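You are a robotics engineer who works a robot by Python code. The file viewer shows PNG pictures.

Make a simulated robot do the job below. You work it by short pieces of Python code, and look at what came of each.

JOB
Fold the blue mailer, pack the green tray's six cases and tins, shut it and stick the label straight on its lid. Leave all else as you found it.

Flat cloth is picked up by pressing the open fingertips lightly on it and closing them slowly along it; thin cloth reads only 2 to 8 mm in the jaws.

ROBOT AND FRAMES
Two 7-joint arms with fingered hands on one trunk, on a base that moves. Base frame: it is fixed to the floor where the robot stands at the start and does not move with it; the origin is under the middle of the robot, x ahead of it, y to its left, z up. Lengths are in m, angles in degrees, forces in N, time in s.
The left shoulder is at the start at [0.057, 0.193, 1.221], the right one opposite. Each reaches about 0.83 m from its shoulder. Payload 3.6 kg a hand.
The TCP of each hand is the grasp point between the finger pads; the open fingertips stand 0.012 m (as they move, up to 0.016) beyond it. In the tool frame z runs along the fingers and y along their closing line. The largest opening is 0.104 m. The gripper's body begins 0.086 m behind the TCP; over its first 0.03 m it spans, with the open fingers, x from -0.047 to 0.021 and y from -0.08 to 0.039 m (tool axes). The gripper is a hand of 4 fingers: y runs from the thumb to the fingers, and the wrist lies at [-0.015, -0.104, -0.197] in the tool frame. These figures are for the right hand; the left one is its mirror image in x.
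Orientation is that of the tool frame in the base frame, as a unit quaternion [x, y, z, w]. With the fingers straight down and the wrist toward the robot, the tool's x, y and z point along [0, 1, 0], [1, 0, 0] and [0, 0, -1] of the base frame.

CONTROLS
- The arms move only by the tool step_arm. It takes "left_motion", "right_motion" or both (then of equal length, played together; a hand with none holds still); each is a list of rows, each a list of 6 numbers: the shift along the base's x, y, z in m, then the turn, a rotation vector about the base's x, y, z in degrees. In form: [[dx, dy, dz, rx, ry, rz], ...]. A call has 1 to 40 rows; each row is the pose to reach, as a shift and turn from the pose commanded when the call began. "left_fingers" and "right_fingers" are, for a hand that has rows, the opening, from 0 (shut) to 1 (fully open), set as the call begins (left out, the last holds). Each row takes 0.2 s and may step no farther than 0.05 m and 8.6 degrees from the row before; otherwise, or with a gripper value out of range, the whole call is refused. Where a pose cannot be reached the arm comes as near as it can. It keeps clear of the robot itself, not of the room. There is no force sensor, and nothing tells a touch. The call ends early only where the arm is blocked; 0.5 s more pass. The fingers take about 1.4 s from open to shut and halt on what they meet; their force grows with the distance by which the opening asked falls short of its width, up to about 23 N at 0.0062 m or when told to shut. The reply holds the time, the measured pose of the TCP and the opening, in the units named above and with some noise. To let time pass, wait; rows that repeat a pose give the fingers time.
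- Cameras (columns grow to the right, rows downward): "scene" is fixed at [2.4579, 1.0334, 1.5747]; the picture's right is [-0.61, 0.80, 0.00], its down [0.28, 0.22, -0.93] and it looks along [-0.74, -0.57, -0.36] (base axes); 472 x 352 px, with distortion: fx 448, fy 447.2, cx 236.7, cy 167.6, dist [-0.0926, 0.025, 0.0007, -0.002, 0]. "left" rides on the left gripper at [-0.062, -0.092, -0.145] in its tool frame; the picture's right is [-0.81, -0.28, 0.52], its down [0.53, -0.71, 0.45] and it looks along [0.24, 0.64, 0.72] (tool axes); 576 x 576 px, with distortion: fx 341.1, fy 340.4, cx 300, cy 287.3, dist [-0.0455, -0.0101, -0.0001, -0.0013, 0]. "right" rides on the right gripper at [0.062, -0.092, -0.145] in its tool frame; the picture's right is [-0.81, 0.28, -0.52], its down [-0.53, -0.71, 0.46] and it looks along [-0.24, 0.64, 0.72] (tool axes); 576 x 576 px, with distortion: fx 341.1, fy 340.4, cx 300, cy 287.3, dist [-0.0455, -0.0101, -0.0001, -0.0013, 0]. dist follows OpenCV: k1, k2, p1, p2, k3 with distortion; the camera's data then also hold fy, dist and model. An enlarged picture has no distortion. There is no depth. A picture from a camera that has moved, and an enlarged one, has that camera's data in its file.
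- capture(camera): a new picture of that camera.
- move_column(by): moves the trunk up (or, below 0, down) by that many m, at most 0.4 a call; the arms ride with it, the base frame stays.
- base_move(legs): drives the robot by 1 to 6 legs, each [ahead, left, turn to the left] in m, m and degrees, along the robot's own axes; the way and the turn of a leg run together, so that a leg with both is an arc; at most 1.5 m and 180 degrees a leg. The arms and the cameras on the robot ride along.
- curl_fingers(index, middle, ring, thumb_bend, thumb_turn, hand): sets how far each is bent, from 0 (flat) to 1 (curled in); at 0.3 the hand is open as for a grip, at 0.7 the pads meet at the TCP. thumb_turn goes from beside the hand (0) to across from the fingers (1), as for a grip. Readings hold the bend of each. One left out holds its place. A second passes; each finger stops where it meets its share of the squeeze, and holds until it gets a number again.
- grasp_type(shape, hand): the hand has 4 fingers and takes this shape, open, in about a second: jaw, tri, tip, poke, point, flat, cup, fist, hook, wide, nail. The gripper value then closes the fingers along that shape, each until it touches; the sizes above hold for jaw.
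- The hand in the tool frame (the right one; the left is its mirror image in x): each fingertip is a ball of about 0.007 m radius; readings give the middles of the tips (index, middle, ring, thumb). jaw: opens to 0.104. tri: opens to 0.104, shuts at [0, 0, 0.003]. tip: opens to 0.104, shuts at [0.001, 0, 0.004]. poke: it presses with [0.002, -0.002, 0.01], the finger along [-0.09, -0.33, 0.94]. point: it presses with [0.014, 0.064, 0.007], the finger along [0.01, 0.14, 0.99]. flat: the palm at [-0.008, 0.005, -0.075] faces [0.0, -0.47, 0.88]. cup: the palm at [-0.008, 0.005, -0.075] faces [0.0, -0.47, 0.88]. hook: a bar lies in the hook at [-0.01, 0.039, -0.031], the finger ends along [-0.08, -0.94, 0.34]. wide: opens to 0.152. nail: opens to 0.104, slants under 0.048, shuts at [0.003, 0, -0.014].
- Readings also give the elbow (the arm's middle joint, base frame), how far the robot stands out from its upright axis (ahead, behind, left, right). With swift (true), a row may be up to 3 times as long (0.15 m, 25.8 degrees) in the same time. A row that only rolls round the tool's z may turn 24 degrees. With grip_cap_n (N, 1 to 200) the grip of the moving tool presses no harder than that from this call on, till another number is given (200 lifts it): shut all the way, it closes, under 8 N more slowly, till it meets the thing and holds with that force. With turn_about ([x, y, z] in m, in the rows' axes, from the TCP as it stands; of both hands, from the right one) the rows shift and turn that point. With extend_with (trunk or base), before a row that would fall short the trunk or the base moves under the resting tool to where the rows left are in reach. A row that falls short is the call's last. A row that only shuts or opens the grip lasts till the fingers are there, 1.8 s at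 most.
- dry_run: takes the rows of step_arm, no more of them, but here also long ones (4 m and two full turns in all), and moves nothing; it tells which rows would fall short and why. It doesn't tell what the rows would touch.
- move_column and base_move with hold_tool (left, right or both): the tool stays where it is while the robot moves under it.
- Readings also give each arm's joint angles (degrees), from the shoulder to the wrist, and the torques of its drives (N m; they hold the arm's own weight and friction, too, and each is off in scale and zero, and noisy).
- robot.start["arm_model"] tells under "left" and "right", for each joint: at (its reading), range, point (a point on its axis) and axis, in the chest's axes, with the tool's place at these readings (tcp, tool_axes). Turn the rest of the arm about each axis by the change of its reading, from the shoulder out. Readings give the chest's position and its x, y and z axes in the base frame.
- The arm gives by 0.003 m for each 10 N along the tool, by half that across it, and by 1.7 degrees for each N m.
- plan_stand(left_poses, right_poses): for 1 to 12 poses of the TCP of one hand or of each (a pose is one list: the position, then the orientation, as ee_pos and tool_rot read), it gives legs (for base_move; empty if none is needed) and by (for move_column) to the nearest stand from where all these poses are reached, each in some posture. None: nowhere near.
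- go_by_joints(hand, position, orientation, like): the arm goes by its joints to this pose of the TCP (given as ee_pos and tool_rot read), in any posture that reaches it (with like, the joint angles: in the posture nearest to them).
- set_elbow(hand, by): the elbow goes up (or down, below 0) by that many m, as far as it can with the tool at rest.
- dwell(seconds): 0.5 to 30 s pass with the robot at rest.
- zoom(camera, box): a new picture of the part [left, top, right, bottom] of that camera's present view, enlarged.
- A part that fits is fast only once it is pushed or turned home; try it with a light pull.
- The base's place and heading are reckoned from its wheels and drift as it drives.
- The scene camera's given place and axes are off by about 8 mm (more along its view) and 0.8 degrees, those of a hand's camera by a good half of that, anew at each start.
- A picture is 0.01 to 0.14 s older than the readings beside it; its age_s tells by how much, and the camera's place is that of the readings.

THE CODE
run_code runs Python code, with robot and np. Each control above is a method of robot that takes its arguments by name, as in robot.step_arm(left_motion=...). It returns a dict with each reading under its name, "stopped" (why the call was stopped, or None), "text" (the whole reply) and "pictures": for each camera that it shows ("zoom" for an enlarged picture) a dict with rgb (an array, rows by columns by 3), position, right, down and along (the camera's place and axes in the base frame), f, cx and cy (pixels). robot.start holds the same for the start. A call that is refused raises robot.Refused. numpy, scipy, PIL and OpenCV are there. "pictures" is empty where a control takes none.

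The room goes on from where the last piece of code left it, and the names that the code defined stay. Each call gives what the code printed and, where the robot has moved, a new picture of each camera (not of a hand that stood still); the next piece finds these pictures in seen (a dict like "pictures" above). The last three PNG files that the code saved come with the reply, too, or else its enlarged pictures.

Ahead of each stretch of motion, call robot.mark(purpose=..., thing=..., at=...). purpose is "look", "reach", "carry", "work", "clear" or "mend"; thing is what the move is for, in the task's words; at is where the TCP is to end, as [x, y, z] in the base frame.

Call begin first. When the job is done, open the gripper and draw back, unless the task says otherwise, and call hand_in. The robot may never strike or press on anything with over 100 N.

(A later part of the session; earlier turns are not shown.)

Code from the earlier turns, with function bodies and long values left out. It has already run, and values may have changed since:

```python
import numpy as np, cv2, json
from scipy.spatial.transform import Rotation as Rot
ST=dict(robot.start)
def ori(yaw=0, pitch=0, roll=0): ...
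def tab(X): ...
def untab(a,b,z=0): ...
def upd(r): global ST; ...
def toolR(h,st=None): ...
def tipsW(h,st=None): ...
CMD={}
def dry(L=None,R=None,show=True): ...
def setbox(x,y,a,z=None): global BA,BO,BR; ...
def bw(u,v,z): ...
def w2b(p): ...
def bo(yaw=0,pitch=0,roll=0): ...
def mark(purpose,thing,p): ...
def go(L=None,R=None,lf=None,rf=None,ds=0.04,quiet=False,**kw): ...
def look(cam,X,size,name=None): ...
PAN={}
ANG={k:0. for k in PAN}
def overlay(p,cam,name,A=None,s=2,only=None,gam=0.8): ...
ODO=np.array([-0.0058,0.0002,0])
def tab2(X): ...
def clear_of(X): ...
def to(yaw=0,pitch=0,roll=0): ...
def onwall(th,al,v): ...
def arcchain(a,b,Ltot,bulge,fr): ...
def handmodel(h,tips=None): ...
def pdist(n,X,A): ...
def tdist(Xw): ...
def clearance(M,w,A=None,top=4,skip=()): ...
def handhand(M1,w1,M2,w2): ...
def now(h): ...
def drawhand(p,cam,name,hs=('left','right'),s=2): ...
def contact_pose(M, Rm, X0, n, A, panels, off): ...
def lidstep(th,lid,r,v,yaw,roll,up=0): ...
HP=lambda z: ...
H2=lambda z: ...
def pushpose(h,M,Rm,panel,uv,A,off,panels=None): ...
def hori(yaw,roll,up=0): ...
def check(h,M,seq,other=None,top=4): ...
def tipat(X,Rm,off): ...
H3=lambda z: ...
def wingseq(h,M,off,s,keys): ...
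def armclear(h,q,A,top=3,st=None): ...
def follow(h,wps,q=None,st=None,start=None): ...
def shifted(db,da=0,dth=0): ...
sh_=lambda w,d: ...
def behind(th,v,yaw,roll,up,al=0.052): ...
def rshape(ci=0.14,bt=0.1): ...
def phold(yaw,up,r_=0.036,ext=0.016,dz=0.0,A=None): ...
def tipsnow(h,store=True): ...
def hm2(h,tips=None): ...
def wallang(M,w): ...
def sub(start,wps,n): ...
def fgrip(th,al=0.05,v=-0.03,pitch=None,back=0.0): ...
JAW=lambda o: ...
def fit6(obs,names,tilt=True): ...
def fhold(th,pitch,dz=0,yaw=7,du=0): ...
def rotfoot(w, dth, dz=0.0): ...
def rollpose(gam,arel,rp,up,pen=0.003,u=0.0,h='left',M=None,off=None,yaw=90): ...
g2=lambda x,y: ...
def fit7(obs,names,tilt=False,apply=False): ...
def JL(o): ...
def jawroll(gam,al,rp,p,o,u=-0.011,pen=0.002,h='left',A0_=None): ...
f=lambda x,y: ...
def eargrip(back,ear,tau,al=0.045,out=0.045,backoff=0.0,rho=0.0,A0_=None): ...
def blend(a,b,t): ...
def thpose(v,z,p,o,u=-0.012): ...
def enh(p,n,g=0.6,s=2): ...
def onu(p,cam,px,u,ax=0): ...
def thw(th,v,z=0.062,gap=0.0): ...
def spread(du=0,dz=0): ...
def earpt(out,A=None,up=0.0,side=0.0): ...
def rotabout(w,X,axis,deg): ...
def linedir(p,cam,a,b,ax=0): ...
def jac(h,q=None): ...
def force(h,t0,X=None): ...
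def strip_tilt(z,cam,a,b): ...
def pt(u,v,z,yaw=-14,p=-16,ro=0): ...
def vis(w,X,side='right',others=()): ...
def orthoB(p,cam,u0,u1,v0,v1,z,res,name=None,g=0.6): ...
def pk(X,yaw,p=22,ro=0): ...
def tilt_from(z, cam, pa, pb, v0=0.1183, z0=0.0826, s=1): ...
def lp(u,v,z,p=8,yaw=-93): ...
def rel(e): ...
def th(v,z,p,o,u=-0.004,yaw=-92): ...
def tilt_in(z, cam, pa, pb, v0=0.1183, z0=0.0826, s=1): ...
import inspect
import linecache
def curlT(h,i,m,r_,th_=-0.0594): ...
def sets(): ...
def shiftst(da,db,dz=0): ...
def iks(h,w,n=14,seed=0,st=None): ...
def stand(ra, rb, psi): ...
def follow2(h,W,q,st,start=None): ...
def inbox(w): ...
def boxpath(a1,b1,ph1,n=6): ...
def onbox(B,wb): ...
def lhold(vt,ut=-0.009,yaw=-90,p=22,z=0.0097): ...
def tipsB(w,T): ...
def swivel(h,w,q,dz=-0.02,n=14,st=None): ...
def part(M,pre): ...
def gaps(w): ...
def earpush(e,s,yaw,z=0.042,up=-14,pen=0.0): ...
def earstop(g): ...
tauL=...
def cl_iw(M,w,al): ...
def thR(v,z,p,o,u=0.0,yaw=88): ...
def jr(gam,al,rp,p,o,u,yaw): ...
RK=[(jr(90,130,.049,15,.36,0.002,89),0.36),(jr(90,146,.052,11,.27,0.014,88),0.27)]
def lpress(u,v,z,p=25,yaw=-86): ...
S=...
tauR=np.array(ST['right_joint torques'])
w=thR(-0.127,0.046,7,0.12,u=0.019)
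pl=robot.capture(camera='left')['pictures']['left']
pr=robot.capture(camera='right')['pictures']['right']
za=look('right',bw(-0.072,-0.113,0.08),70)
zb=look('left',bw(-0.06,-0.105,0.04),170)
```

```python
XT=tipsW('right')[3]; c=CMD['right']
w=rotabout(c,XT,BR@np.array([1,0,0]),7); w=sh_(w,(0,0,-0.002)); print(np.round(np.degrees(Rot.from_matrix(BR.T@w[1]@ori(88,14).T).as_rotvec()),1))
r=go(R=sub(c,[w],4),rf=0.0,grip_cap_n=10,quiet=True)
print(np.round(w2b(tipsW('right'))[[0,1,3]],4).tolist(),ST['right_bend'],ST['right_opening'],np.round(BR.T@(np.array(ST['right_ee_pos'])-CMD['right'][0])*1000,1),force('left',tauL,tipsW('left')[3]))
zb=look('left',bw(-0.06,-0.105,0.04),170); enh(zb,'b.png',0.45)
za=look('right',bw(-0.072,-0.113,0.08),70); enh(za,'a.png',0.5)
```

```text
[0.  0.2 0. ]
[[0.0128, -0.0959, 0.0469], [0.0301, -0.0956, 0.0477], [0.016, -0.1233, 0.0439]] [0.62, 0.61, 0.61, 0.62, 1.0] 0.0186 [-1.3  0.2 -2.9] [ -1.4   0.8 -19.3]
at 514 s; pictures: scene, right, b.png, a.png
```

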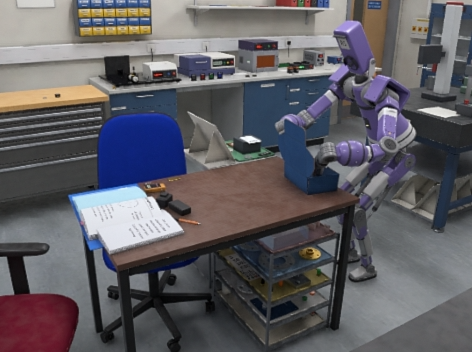

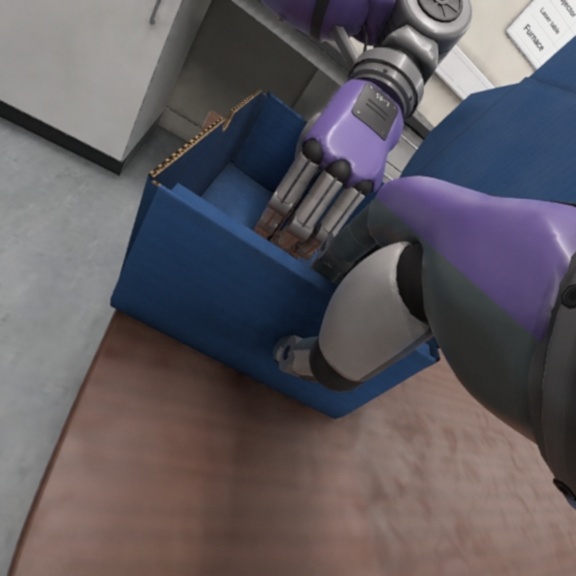

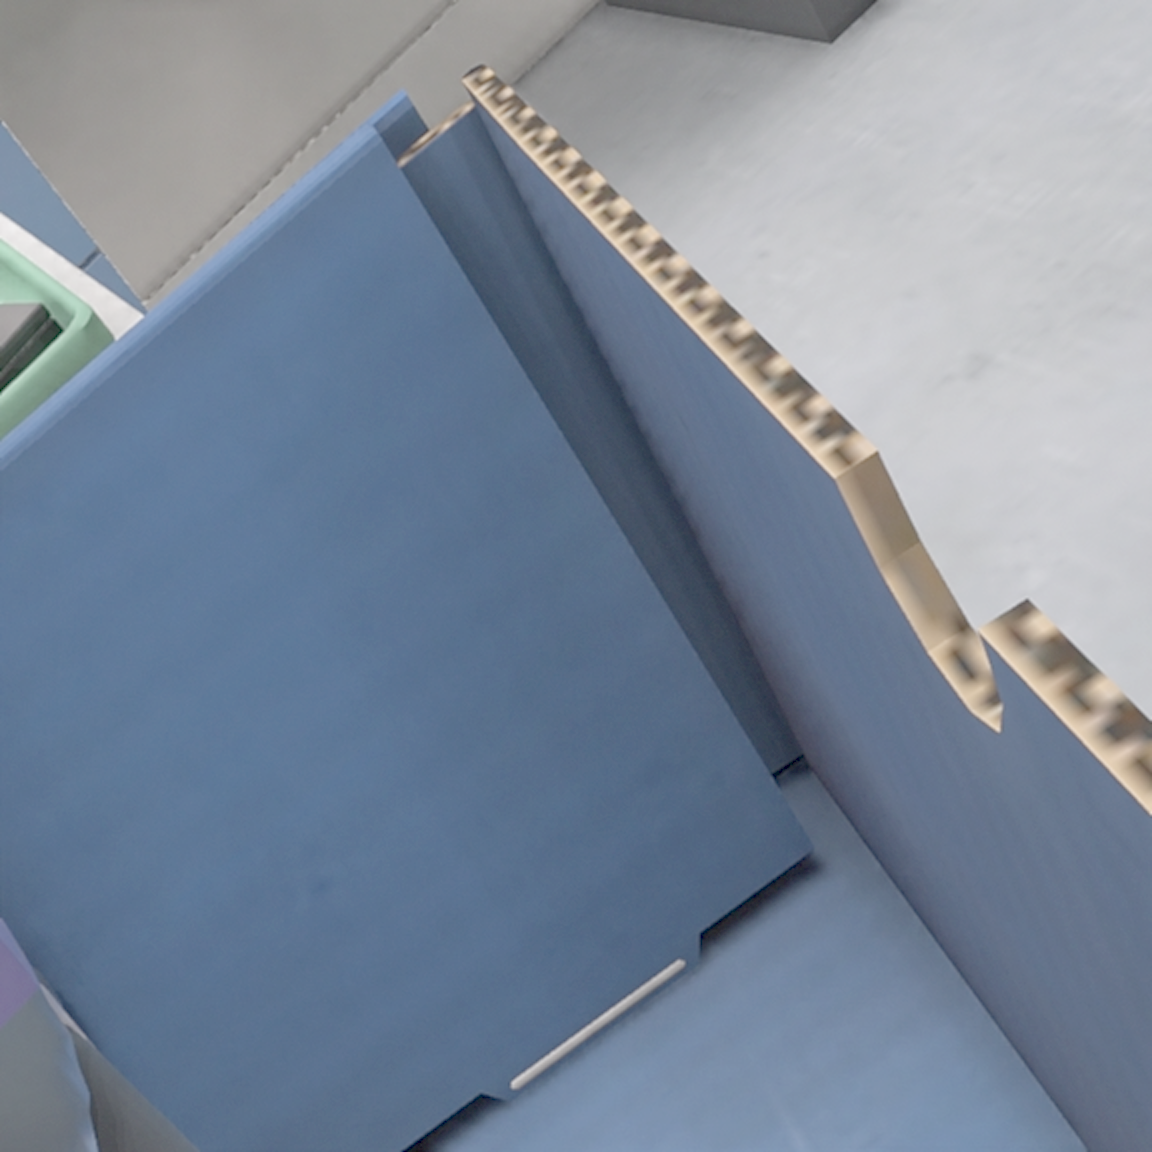

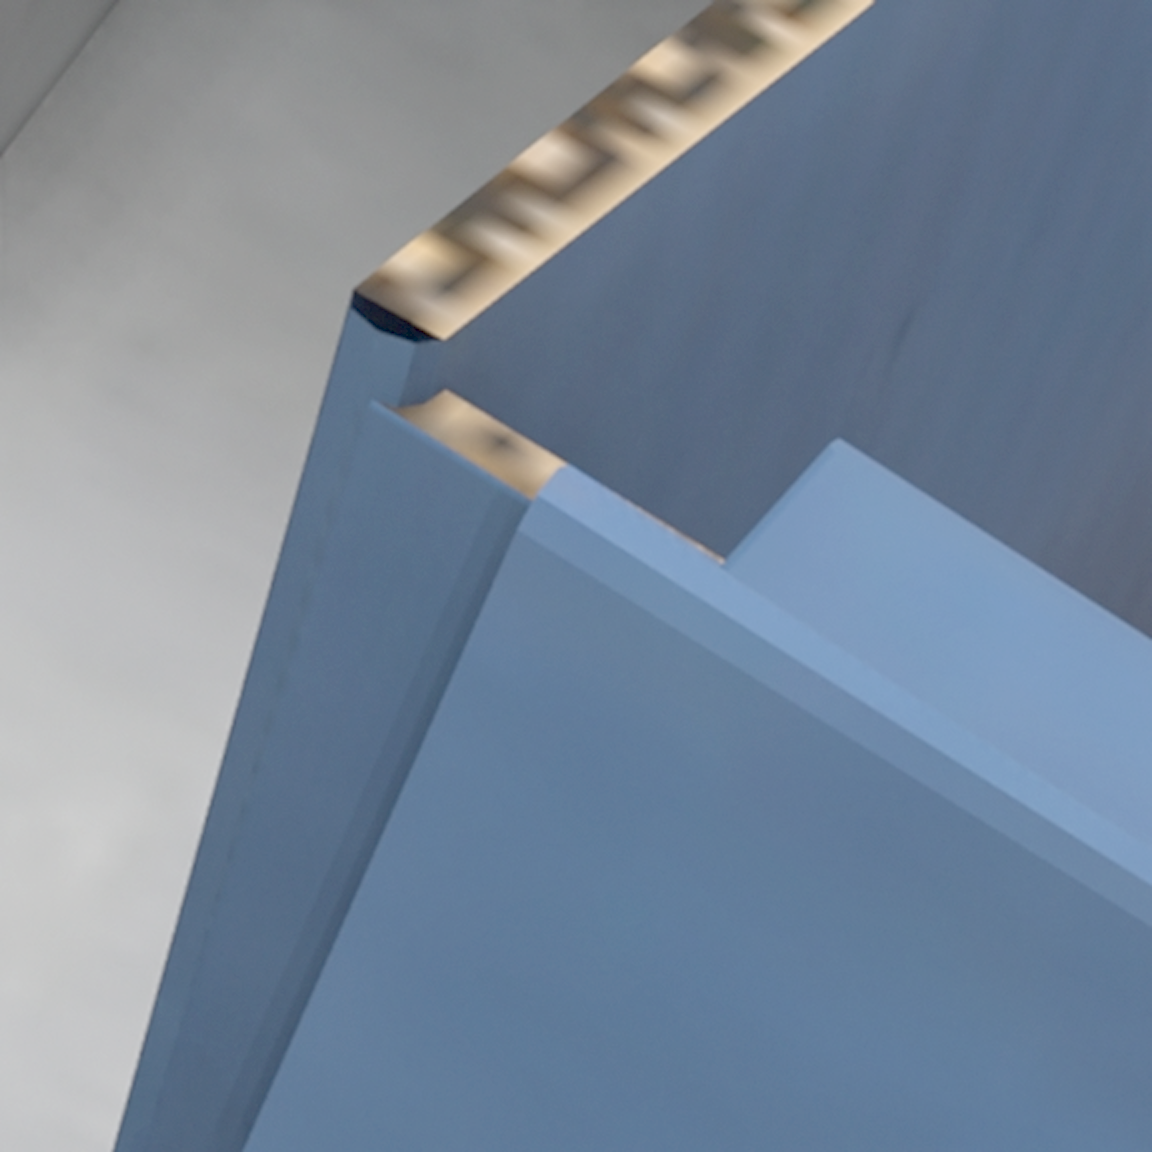

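```python
r=upd(robot.curl_fingers(index=0.72,middle=0.72,ring=0.72,hand='right'))
print(np.round(w2b(tipsW('right')),4).tolist(),ST['right_bend'],ST['right_opening'],np.round(BR.T@(np.array(ST['right_ee_pos'])-CMD['right'][0])*1000,1),force('left',tauL,tipsW('left')[3]))
zb=look('left',bw(-0.06,-0.105,0.04),170); enh(zb,'b.png',0.45)
za=look('right',bw(0.07,-0.113,0.08),90); enh(za,'a.png',0.5)
```

```text
[[0.0118, -0.0929, 0.0479], [0.0313, -0.0945, 0.0477], [0.0481, -0.0944, 0.0511], [0.0163, -0.1221, 0.0453]] [0.61, 0.6, 0.6, 0.62, 1.0] 0.0138 [-1.1  1.4 -1.4] [ -1.7   1.  -18.5]
at 515 s; pictures: scene, right, b.png, a.png
```

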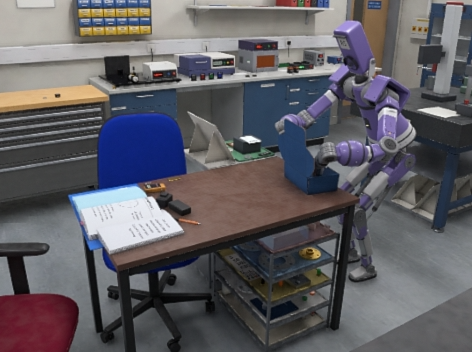

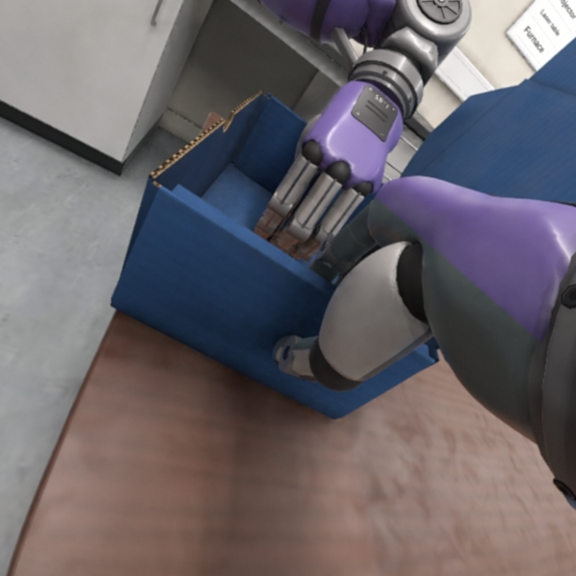

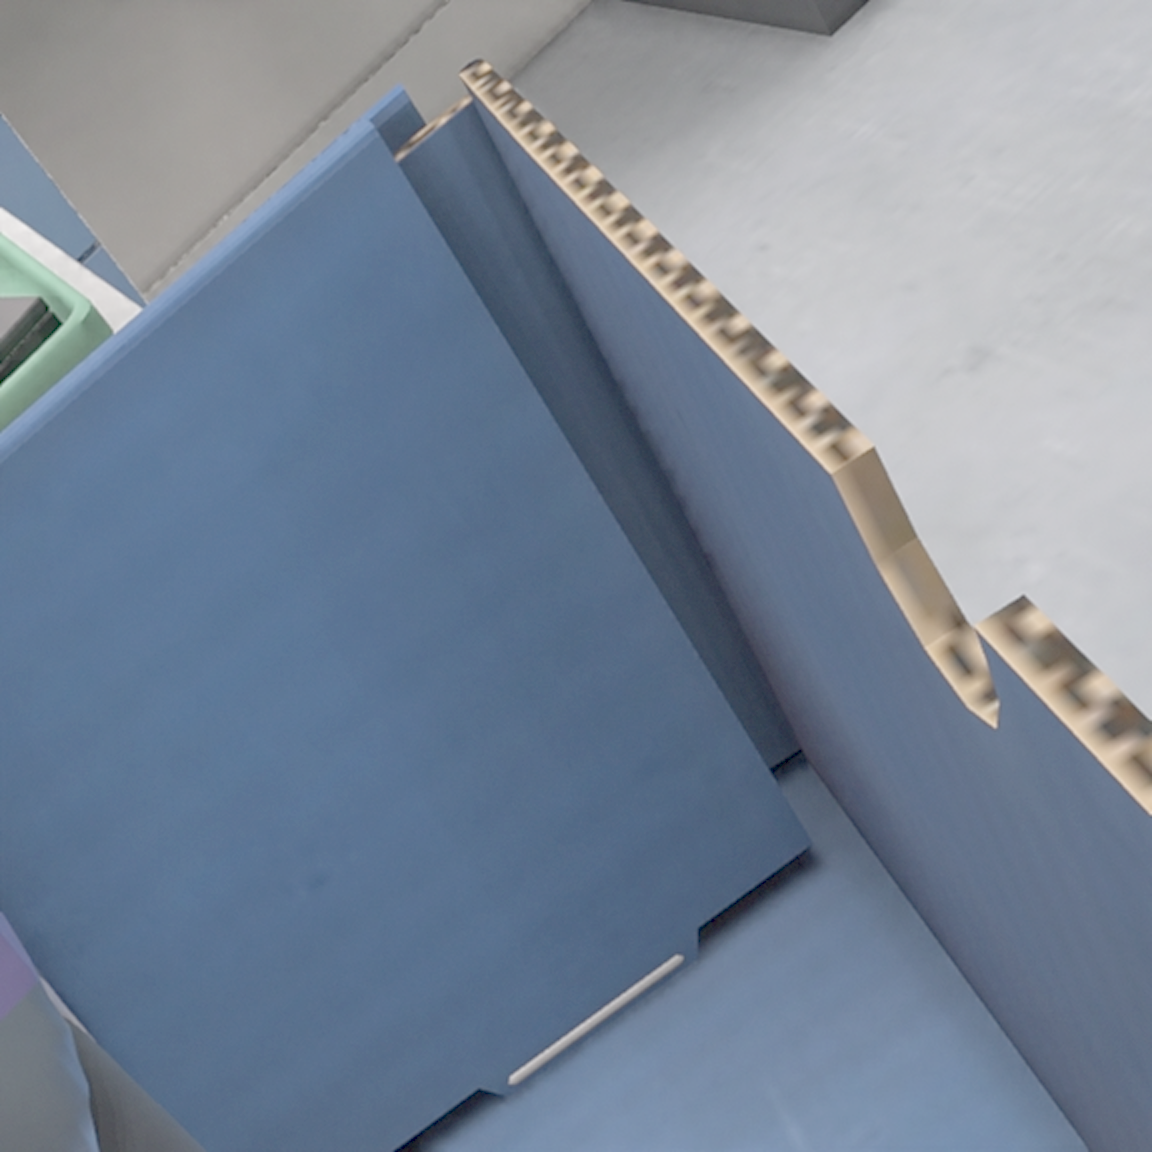

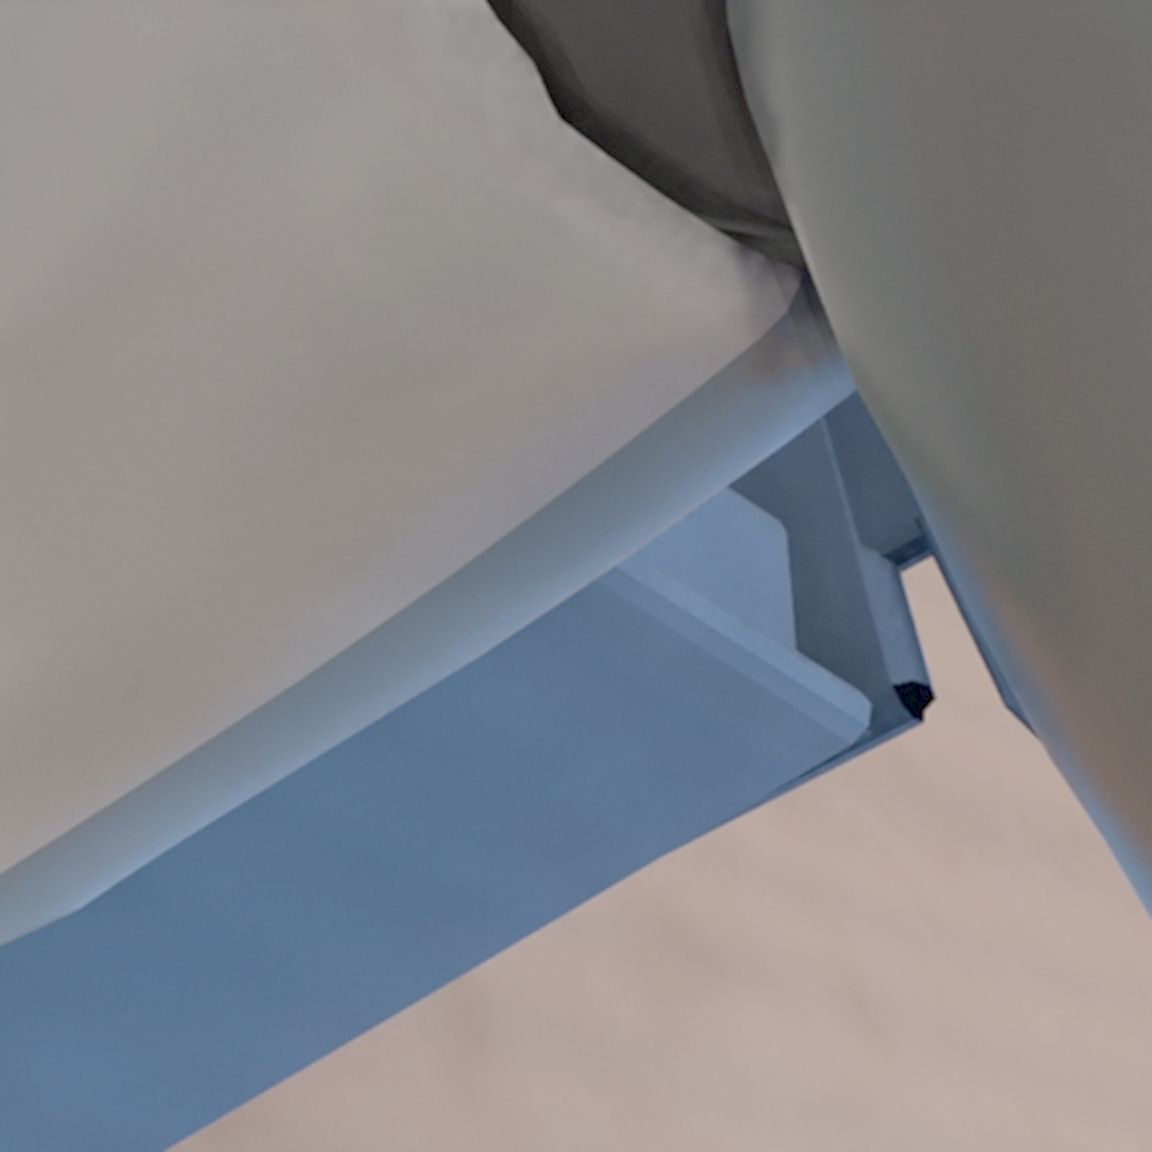

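```python
zf=look('right',bw(-0.072,-0.113,0.08),70); enh(zf,'a.png',0.5)
pr=robot.capture(camera='right')['pictures']['right']
for n in('owR','stR','iwR','efR','front'): print(n,PAN[n]['hp'],PAN[n]['ax'])
```

```text
owR [ 0.     -0.1183  0.0015] [-1.  0.  0.]
stR [ 0.     -0.2005  0.0015] [-1.  0.  0.]
iwR [ 0.     -0.2068  0.0015] [-1.  0.  0.]
efR [ 0.     -0.1153  0.0015] [-1.  0.  0.]
front [-0.0757  0.      0.0015] [0. 1. 0.]
at 515 s; pictures: a.png
```

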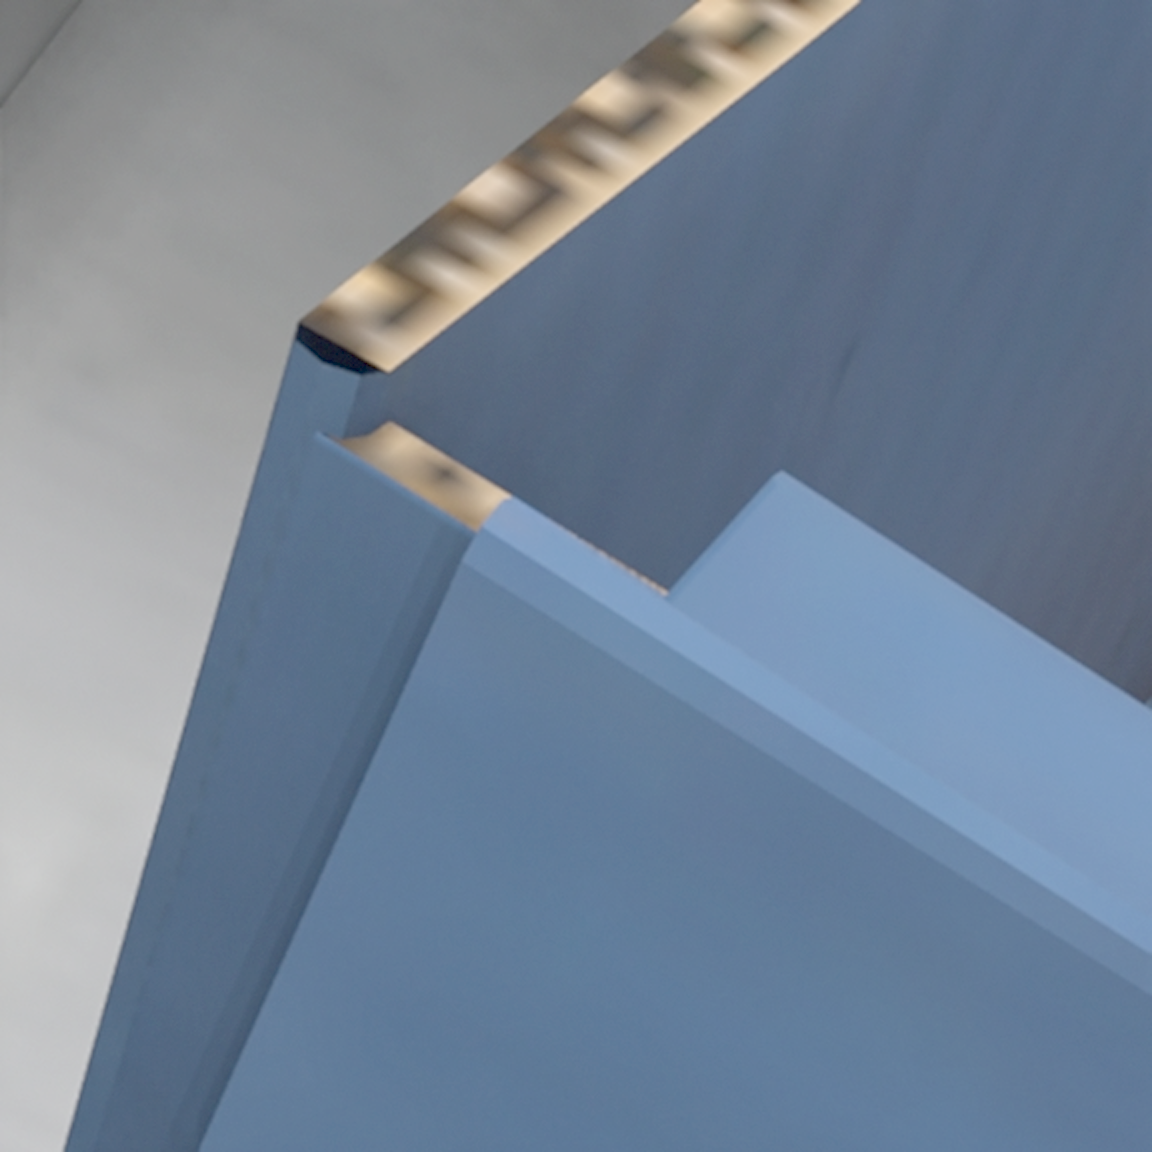

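```python
print('tilt',tilt_from(zf,'right',(850,800),(1000,612),s=-1))
# right camera: corners of the outer wall (u=-0.078) and of the strip (u=-0.0735)
o=onu(zf,'right',f(466,562),-0.1183-0.0012,1); print('ow top corner',np.round(o,4))
du=o[0]+0.078
for nm,px,u in[('strip outer',(668,597),-0.0735),('strip inner',(781,470),-0.0735)]: print(nm,np.round(onu(zf,'right',f(*px),u+du),4))
print('front top corner outer',np.round(onu(zf,'right',f(300,323),-0.1153,1),4),'inner',np.round(onu(zf,'right',f(388,373),-0.1153,1),4))
print('ear top',np.round(onu(zf,'right',f(318,432),-0.1168,1),4),np.round(onu(zf,'right',f(478,533),-0.1168,1),4))
# left camera
for nm,px,val,ax in[('floor corner',(803,752),0.0027,2),('tab a',(512,1083),0.004,2),('tab b',(682,958),0.004,2),('iw bottom corner',(810,848),0.0065,2),('iw top corner',(372,122),0.086,2),('front top corner',(460,72),0.0835,2)]:
    print(nm,np.round(onu(zb,'left',f(*px),val,ax),4))
```

```text
tilt (np.float64(33.9), np.float64(6.04), np.float64(4.5))
ow top corner [-0.0734 -0.1195  0.0829]
strip outer [-0.0689 -0.1194  0.0852]
strip inner [-0.0689 -0.1139  0.0867]
front top corner outer [-0.0801 -0.1153  0.0834] inner [-0.0779 -0.1153  0.0836]
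ear top [-0.0784 -0.1168  0.0819] [-0.0741 -0.1168  0.082 ]
floor corner [-0.0701 -0.1149  0.0027]
tab a [-0.0235 -0.0923  0.004 ]
tab b [-0.0471 -0.093   0.004 ]
iw bottom corner [-0.0651 -0.0923  0.0065]
iw top corner [-0.0682 -0.1061  0.086 ]
front top corner [-0.077  -0.1095  0.0835]
at 515 s; pictures: none, as the robot has not moved
```

```python
setbox(*bw(0.004,0.0005,0)[:2],BA); ANG.update(owR=90.5,stR=78,iwR=89,front=85.5)
TO=np.array(JL(1)); MO=hm2('left',TO); MRn=hm2('right'); RPn=(np.array(ST['right_ee_pos']),toolR('right'))
print(np.round(w2b(tipsW('right')),4).tolist())
def lpush(v,u=-0.012,z=0.036,p=10,yaw=-93): return tipat(bw(u,v,z),bo(yaw,p),TO[2])
LP=(np.array(ST['left_ee_pos']),toolR('left'))
W=[sh_(LP,(0,-0.002,0.008)),lpush(-0.055,-0.008,0.04,8,-91),lpush(-0.084)]
for w in W[1:]+[lpush(-0.104)]:
    q=follow('left',[w])[0][0]; print(tipsB(w,TO),clearance(MO,w,ANG,4),handhand(MO,w,MRn,RPn),np.round(q),armclear('left',q,ANG,1)[0])
t=dry(L=W+[lpush(-0.104)])
```

```text
[[0.0078, -0.0934, 0.0479], [0.0273, -0.095, 0.0477], [0.0441, -0.0949, 0.0511], [0.0123, -0.1226, 0.0453]]
Traceback (most recent call last):
  File "code56", line 34, in clearance
    d=tdist(Xw)-r; i=np.argmin(d); out.append((round(d[i]*1000,1),'table',nm[i]))
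      ~~~~~^^^^
  File "code56", line 27, in tdist
    T_=np.array([tab2(x) for x in Xw]); lo=np.array([0.003,-0.33,-0.07]); hi=np.array([1.1,0.643,0]);
                 ~~~~^^^
  File "code48", line 5, in tab2
    def tab2(X): return tab(np.array(X)-ODO)-[0,0,ZT]
                        ~~~^^^^^^^^^^^^^^^^^
  File "code13", line 4, in tab
    c,s=np.cos(np.radians(TA)),np.sin(np.radians(TA)); d=np.array(X[:2])-TO
                                                         ~~~~~~~~~~~~~~~^~~
ValueError: operands could not be broadcast together with shapes (2,) (4,3)
at 515 s; pictures: none, as the robot has not moved
```

```python
JO=np.array(JL(1))
import re
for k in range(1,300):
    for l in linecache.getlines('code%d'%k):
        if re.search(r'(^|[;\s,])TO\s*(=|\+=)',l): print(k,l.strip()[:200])
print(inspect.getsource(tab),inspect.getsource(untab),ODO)
```

```text
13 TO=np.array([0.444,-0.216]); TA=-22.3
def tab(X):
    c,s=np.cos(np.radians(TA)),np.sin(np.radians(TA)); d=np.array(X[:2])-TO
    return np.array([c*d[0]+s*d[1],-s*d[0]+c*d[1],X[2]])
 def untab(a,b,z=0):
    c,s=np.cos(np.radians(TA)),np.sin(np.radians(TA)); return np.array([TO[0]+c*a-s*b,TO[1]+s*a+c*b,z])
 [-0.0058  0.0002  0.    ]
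at 515 s; pictures: none, as the robot has not moved
```

```python
TO=np.array([0.444,-0.216]); print(tab2(BO))
MO=hm2('left',JO)
def lpush(v,u=-0.012,z=0.036,p=10,yaw=-93): return tipat(bw(u,v,z),bo(yaw,p),JO[2])
W=[sh_(LP,(0,-0.002,0.008)),lpush(-0.055,-0.008,0.04,8,-91),lpush(-0.084)]
for w in W[1:]+[lpush(-0.104)]:
    q=follow('left',[w])[0][0]; print(tipsB(w,JO),clearance(MO,w,ANG,4),handhand(MO,w,MRn,RPn),np.round(q),armclear('left',q,ANG,1)[0])
t=dry(L=W+[lpush(-0.104)])
```

```text
[0.0963 0.3826 0.    ]
[[-0.042, -0.054, 0.036], [-0.025, -0.054, 0.036], [-0.008, -0.055, 0.04], [-0.034, 0.064, 0.02]] [(10.3, 'base', 'thumbT'), (13.3, 'table', 'thumbT'), (26.6, 'front', 'thumb2'), (34.1, 'iwR', 'middle7')] (11, 'ring5', 'index5') [ 56.  48. -20.  86. -84.  87. 103.] [(61, 'dfL', 9)]
[[-0.046, -0.082, 0.032], [-0.029, -0.083, 0.032], [-0.012, -0.084, 0.036], [-0.034, 0.035, 0.012]] [(2.2, 'base', 'thumbT'), (5.2, 'table', 'thumbT'), (5.8, 'iwR', 'middle7'), (18.8, 'efR', 'ring6')] (2, 'ring4', 'index5') [ 57.  46. -21.  87. -84.  87. 103.] [(58, 'dfL', 9)]
[[-0.046, -0.102, 0.032], [-0.029, -0.103, 0.032], [-0.012, -0.104, 0.036], [-0.034, 0.015, 0.012]] [(-8.5, 'iwR', 'index7'), (-1.2, 'efR', 'ring6'), (1.3, 'owR', 'ring6'), (2.2, 'base', 'thumbT')] (1, 'ring1', 'index3') [ 57.  44. -22.  89. -86.  86. 106.] [(58, 'lid', 9)]
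every row is in reach
at 515 s; pictures: scene
```

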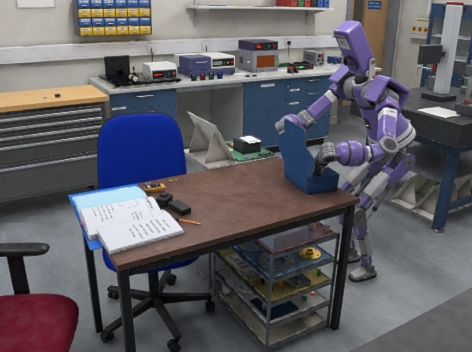

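```python
def lpush(v,u=-0.019,z=0.036,p=10,yaw=-93): return tipat(bw(u,v,z),bo(yaw,p),JO[2])
W=[sh_(LP,(0,-0.002,0.008)),lpush(-0.03,-0.008,0.04,7,-91),lpush(-0.083)]
mark('reach','blue mailer right inner wall',lpush(-0.104)[0])
go(L=[W[0]+(0.008,),W[1]+(0.012,),W[2]+(0.014,)],lf=1.0); tauL=np.array(ST['left_joint torques'])
print(np.round(w2b(tipsW('left')),4).tolist())
zb=look('left',bw(-0.06,-0.105,0.03),200); enh(zb,'a.png',0.45)
mark('work','blue mailer right inner wall',lpush(-0.104)[0])
go(L=[lpush(-0.100)+(0.004,)]); print(np.round(w2b(tipsW('left')),4).tolist(),force('left',tauL,tipsW('left')[1]))
print(np.round(w2b(tipsW('right')),4).tolist(),ST['right_bend'],np.round(BR.T@(np.array(ST['right_ee_pos'])-CMD['right'][0])*1000,1))
zb=look('left',bw(-0.06,-0.105,0.03),200); enh(zb,'b.png',0.45)
pr=robot.capture(camera='right')['pictures']['right']; overlay(pr,'right','r.png')
```

```text
left t 517.8 box [-0.0417 -0.0248  0.0256] err mm [ 2.2 -2.2  0. ] deg [-0.2 -0.  -0.2] open 0.1036 bend [0.31, 0.3, 0.3, 0.3, 0.97]
   q [55.5, 46.5, -21.5, 88.5, -83.6, 85.8, 103.3] tau [9.66, 6.82, 4.92, 3.58, 0.84, -0.28, 0.02]
   tips [[-0.0065, 0.0583, 0.0027], [0.0111, 0.0587, 0.0032], [0.0281, 0.0603, -0.0002], [-0.0003, -0.0596, 0.0026]]
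[[-0.0514, -0.0822, 0.0333], [-0.0339, -0.0836, 0.0329], [-0.0169, -0.0855, 0.0365], [-0.0388, 0.0333, 0.0125]]
left t 519.3 box [-0.0432 -0.0388  0.0259] err mm [0.7 0.7 0.3] deg [-0.5 -0.1  0.3] open 0.1022 bend [0.32, 0.31, 0.31, 0.3, 0.97]
   q [55.2, 45.8, -22.1, 90.6, -84.4, 84.4, 105.5] tau [8.41, 4.31, 4.13, 4.81, 1.54, -0.33, -0.04]
   tips [[-0.0058, 0.0564, 0.0045], [0.0118, 0.0572, 0.0041], [0.0274, 0.0588, 0.0005], [-0.0001, -0.0587, 0.002]]
[[-0.0516, -0.0947, 0.0317], [-0.0341, -0.0963, 0.0323], [-0.0185, -0.0979, 0.0361], [-0.0406, 0.0185, 0.0133]] [-1.4 -5.  -0.8]
[[0.0105, -0.0984, 0.0494], [0.0299, -0.1001, 0.048], [0.0456, -0.1015, 0.0523], [0.0142, -0.129, 0.0448]] [0.61, 0.62, 0.62, 0.64, 1.0] [ 0.4 -1.4  0.6]
at 519 s; pictures: scene, left, a.png, b.png, r.png
```

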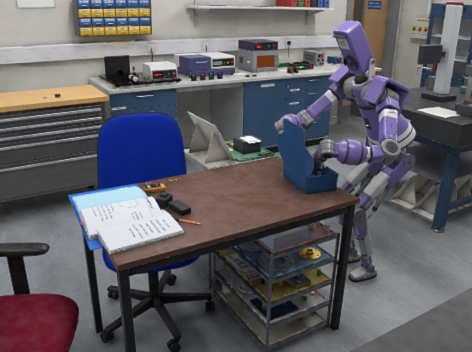

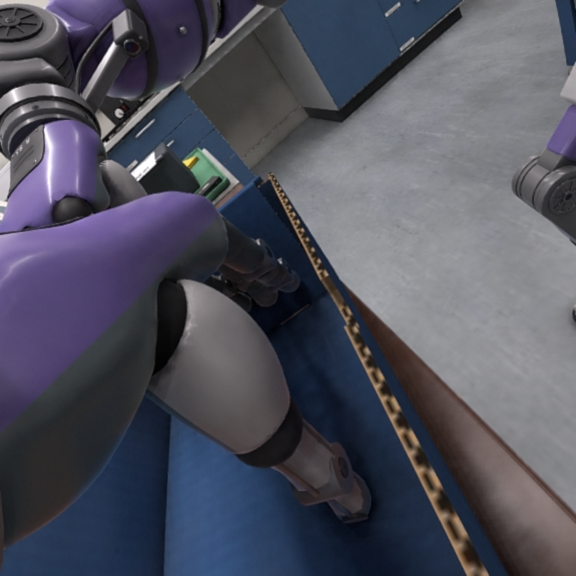

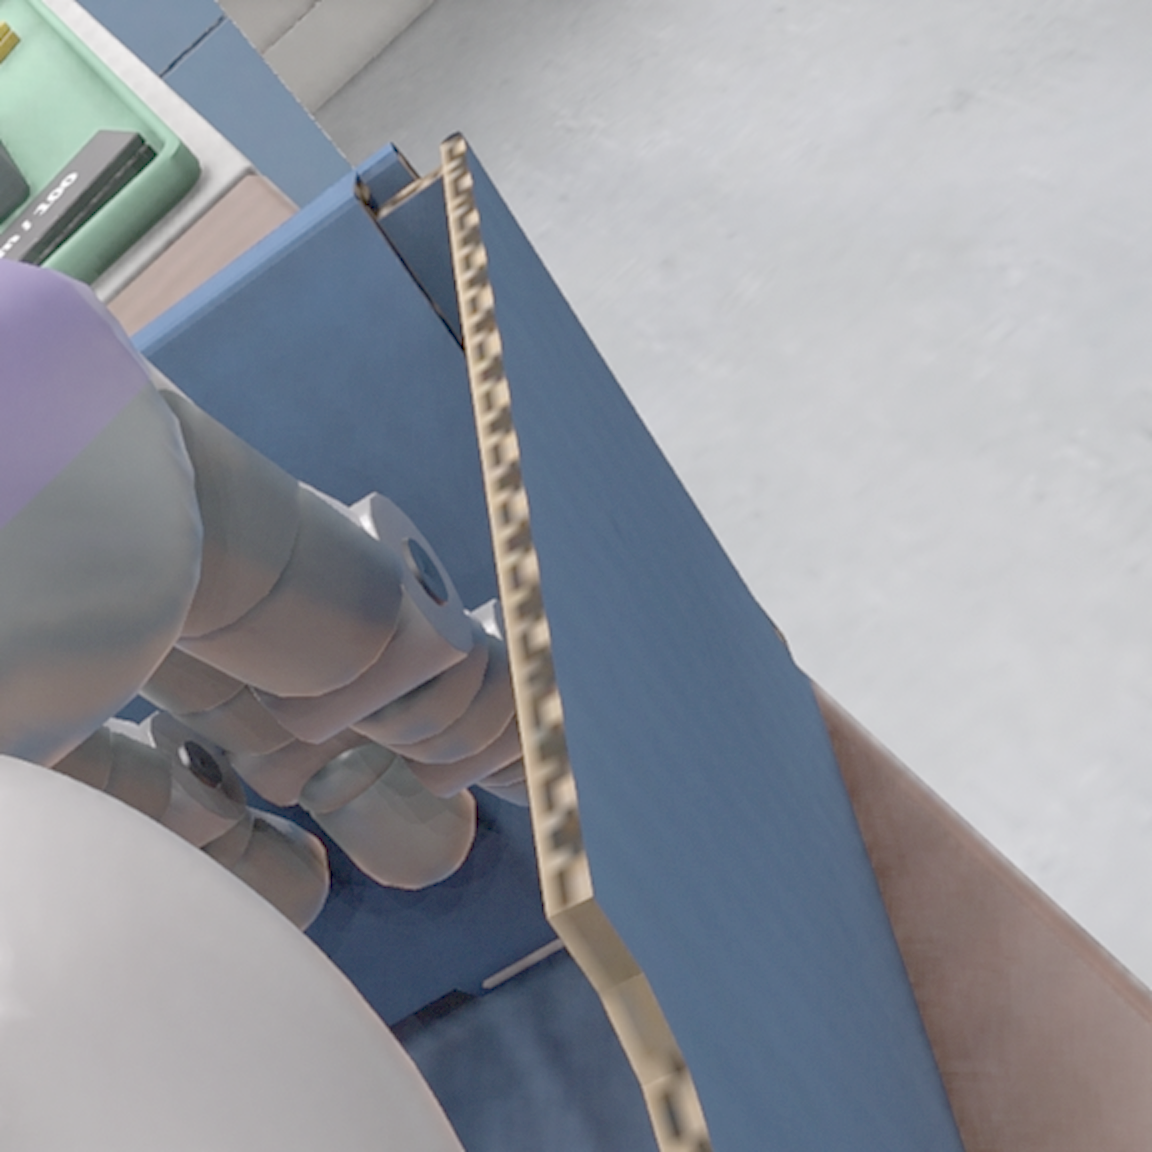

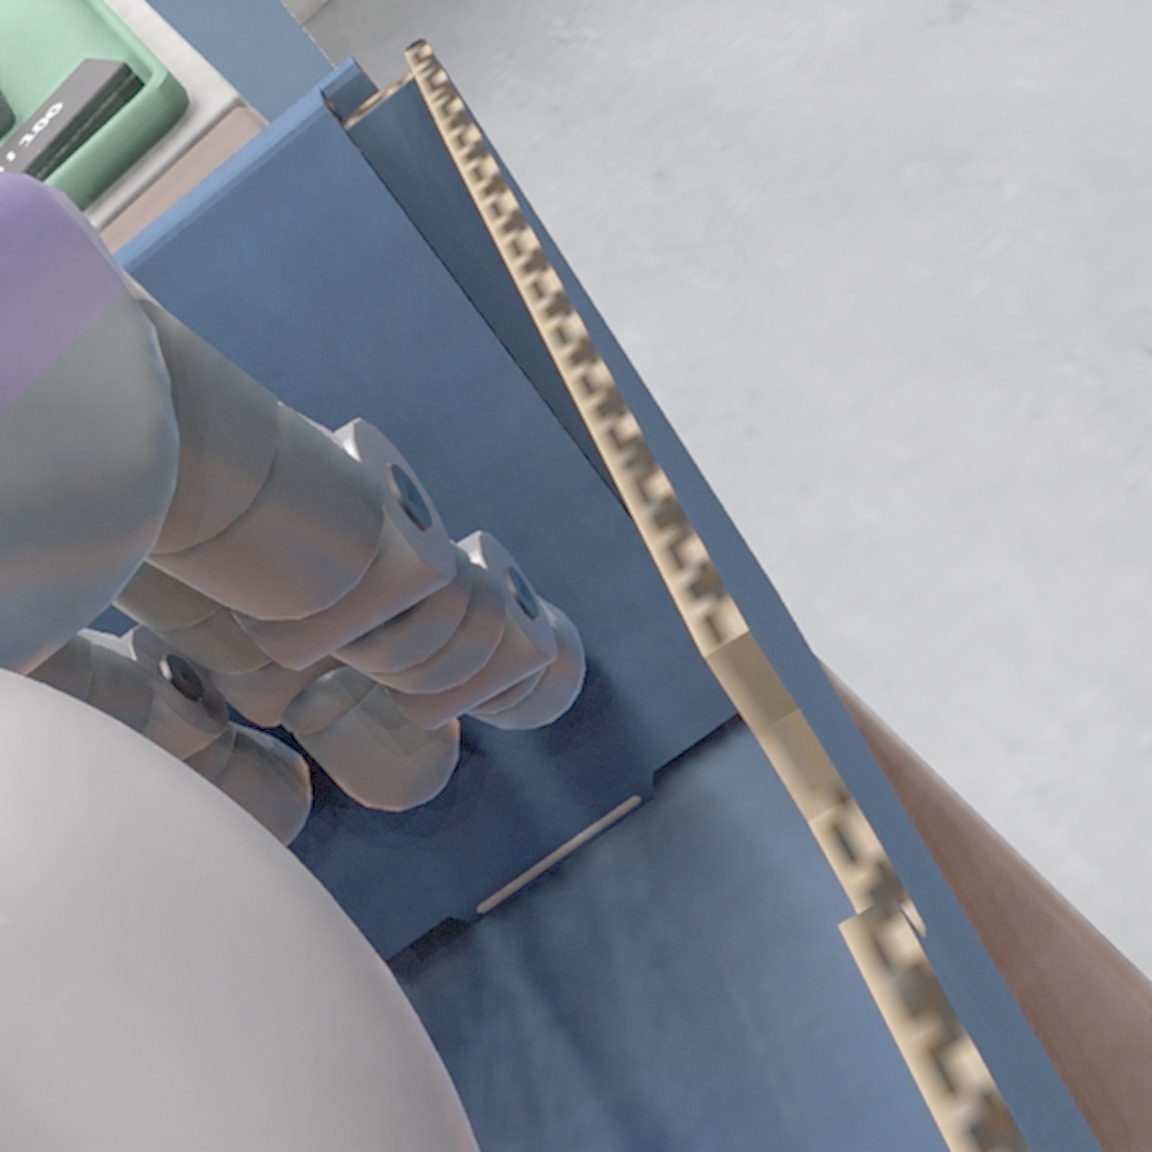

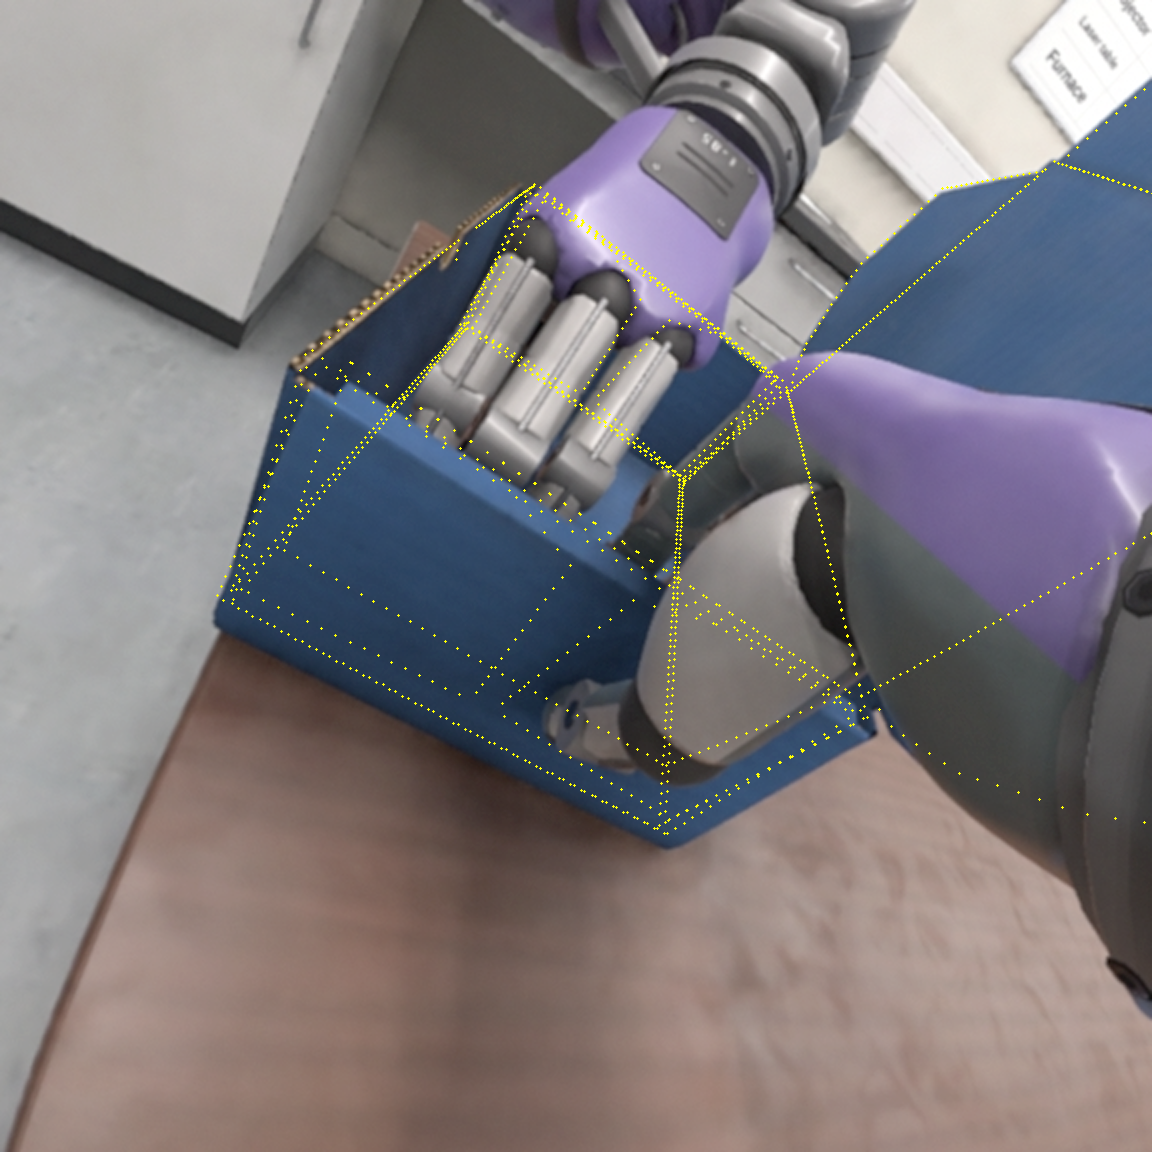

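```python
XT=tipsW('right')[3]; c=CMD['right']
wr=sh_(rotabout(c,XT,BR@np.array([1,0,0]),8),(0,0.002,-0.002)); wl=sh_(CMD['left'],(0,-0.005,0.004))
print(clearance(hm2('right'),wr,ANG,4))
go(R=sub(c,[wr],6),L=sub(CMD['left'],[wl],6),rf=0.0,grip_cap_n=200,quiet=True)
print(np.round(w2b(tipsW('left')),4).tolist(),force('left',tauL,tipsW('left')[1]))
print(np.round(w2b(tipsW('right')),4).tolist(),ST['right_bend'],ST['right_opening'],np.round(BR.T@(np.array(ST['right_ee_pos'])-CMD['right'][0])*1000,1))
zb=look('left',bw(-0.06,-0.105,0.03),200); enh(zb,'b.png',0.45)
zf=look('right',bw(-0.072,-0.116,0.08),70); enh(zf,'a.png',0.5)
```

```text
[(-3.5, 'iwR', 'ringT'), (-1.0, 'owR', 'thumbT'), (1.7, 'ebR', 'thumbT'), (14.7, 'efR', 'thumbT')]
[[-0.0512, -0.1002, 0.0369], [-0.0361, -0.1033, 0.0361], [-0.0192, -0.103, 0.0398], [-0.0405, 0.0136, 0.0174]] [ 0.8 -1.   1.2]
[[0.0097, -0.1077, 0.0464], [0.0278, -0.1067, 0.0473], [0.0442, -0.106, 0.0507], [0.0163, -0.1264, 0.0401]] [0.71, 0.7, 0.68, 0.65, 1.0] 0.0063 [ 1.  -1.6 -2.6]
at 521 s; pictures: scene, right, left, b.png, a.png
```

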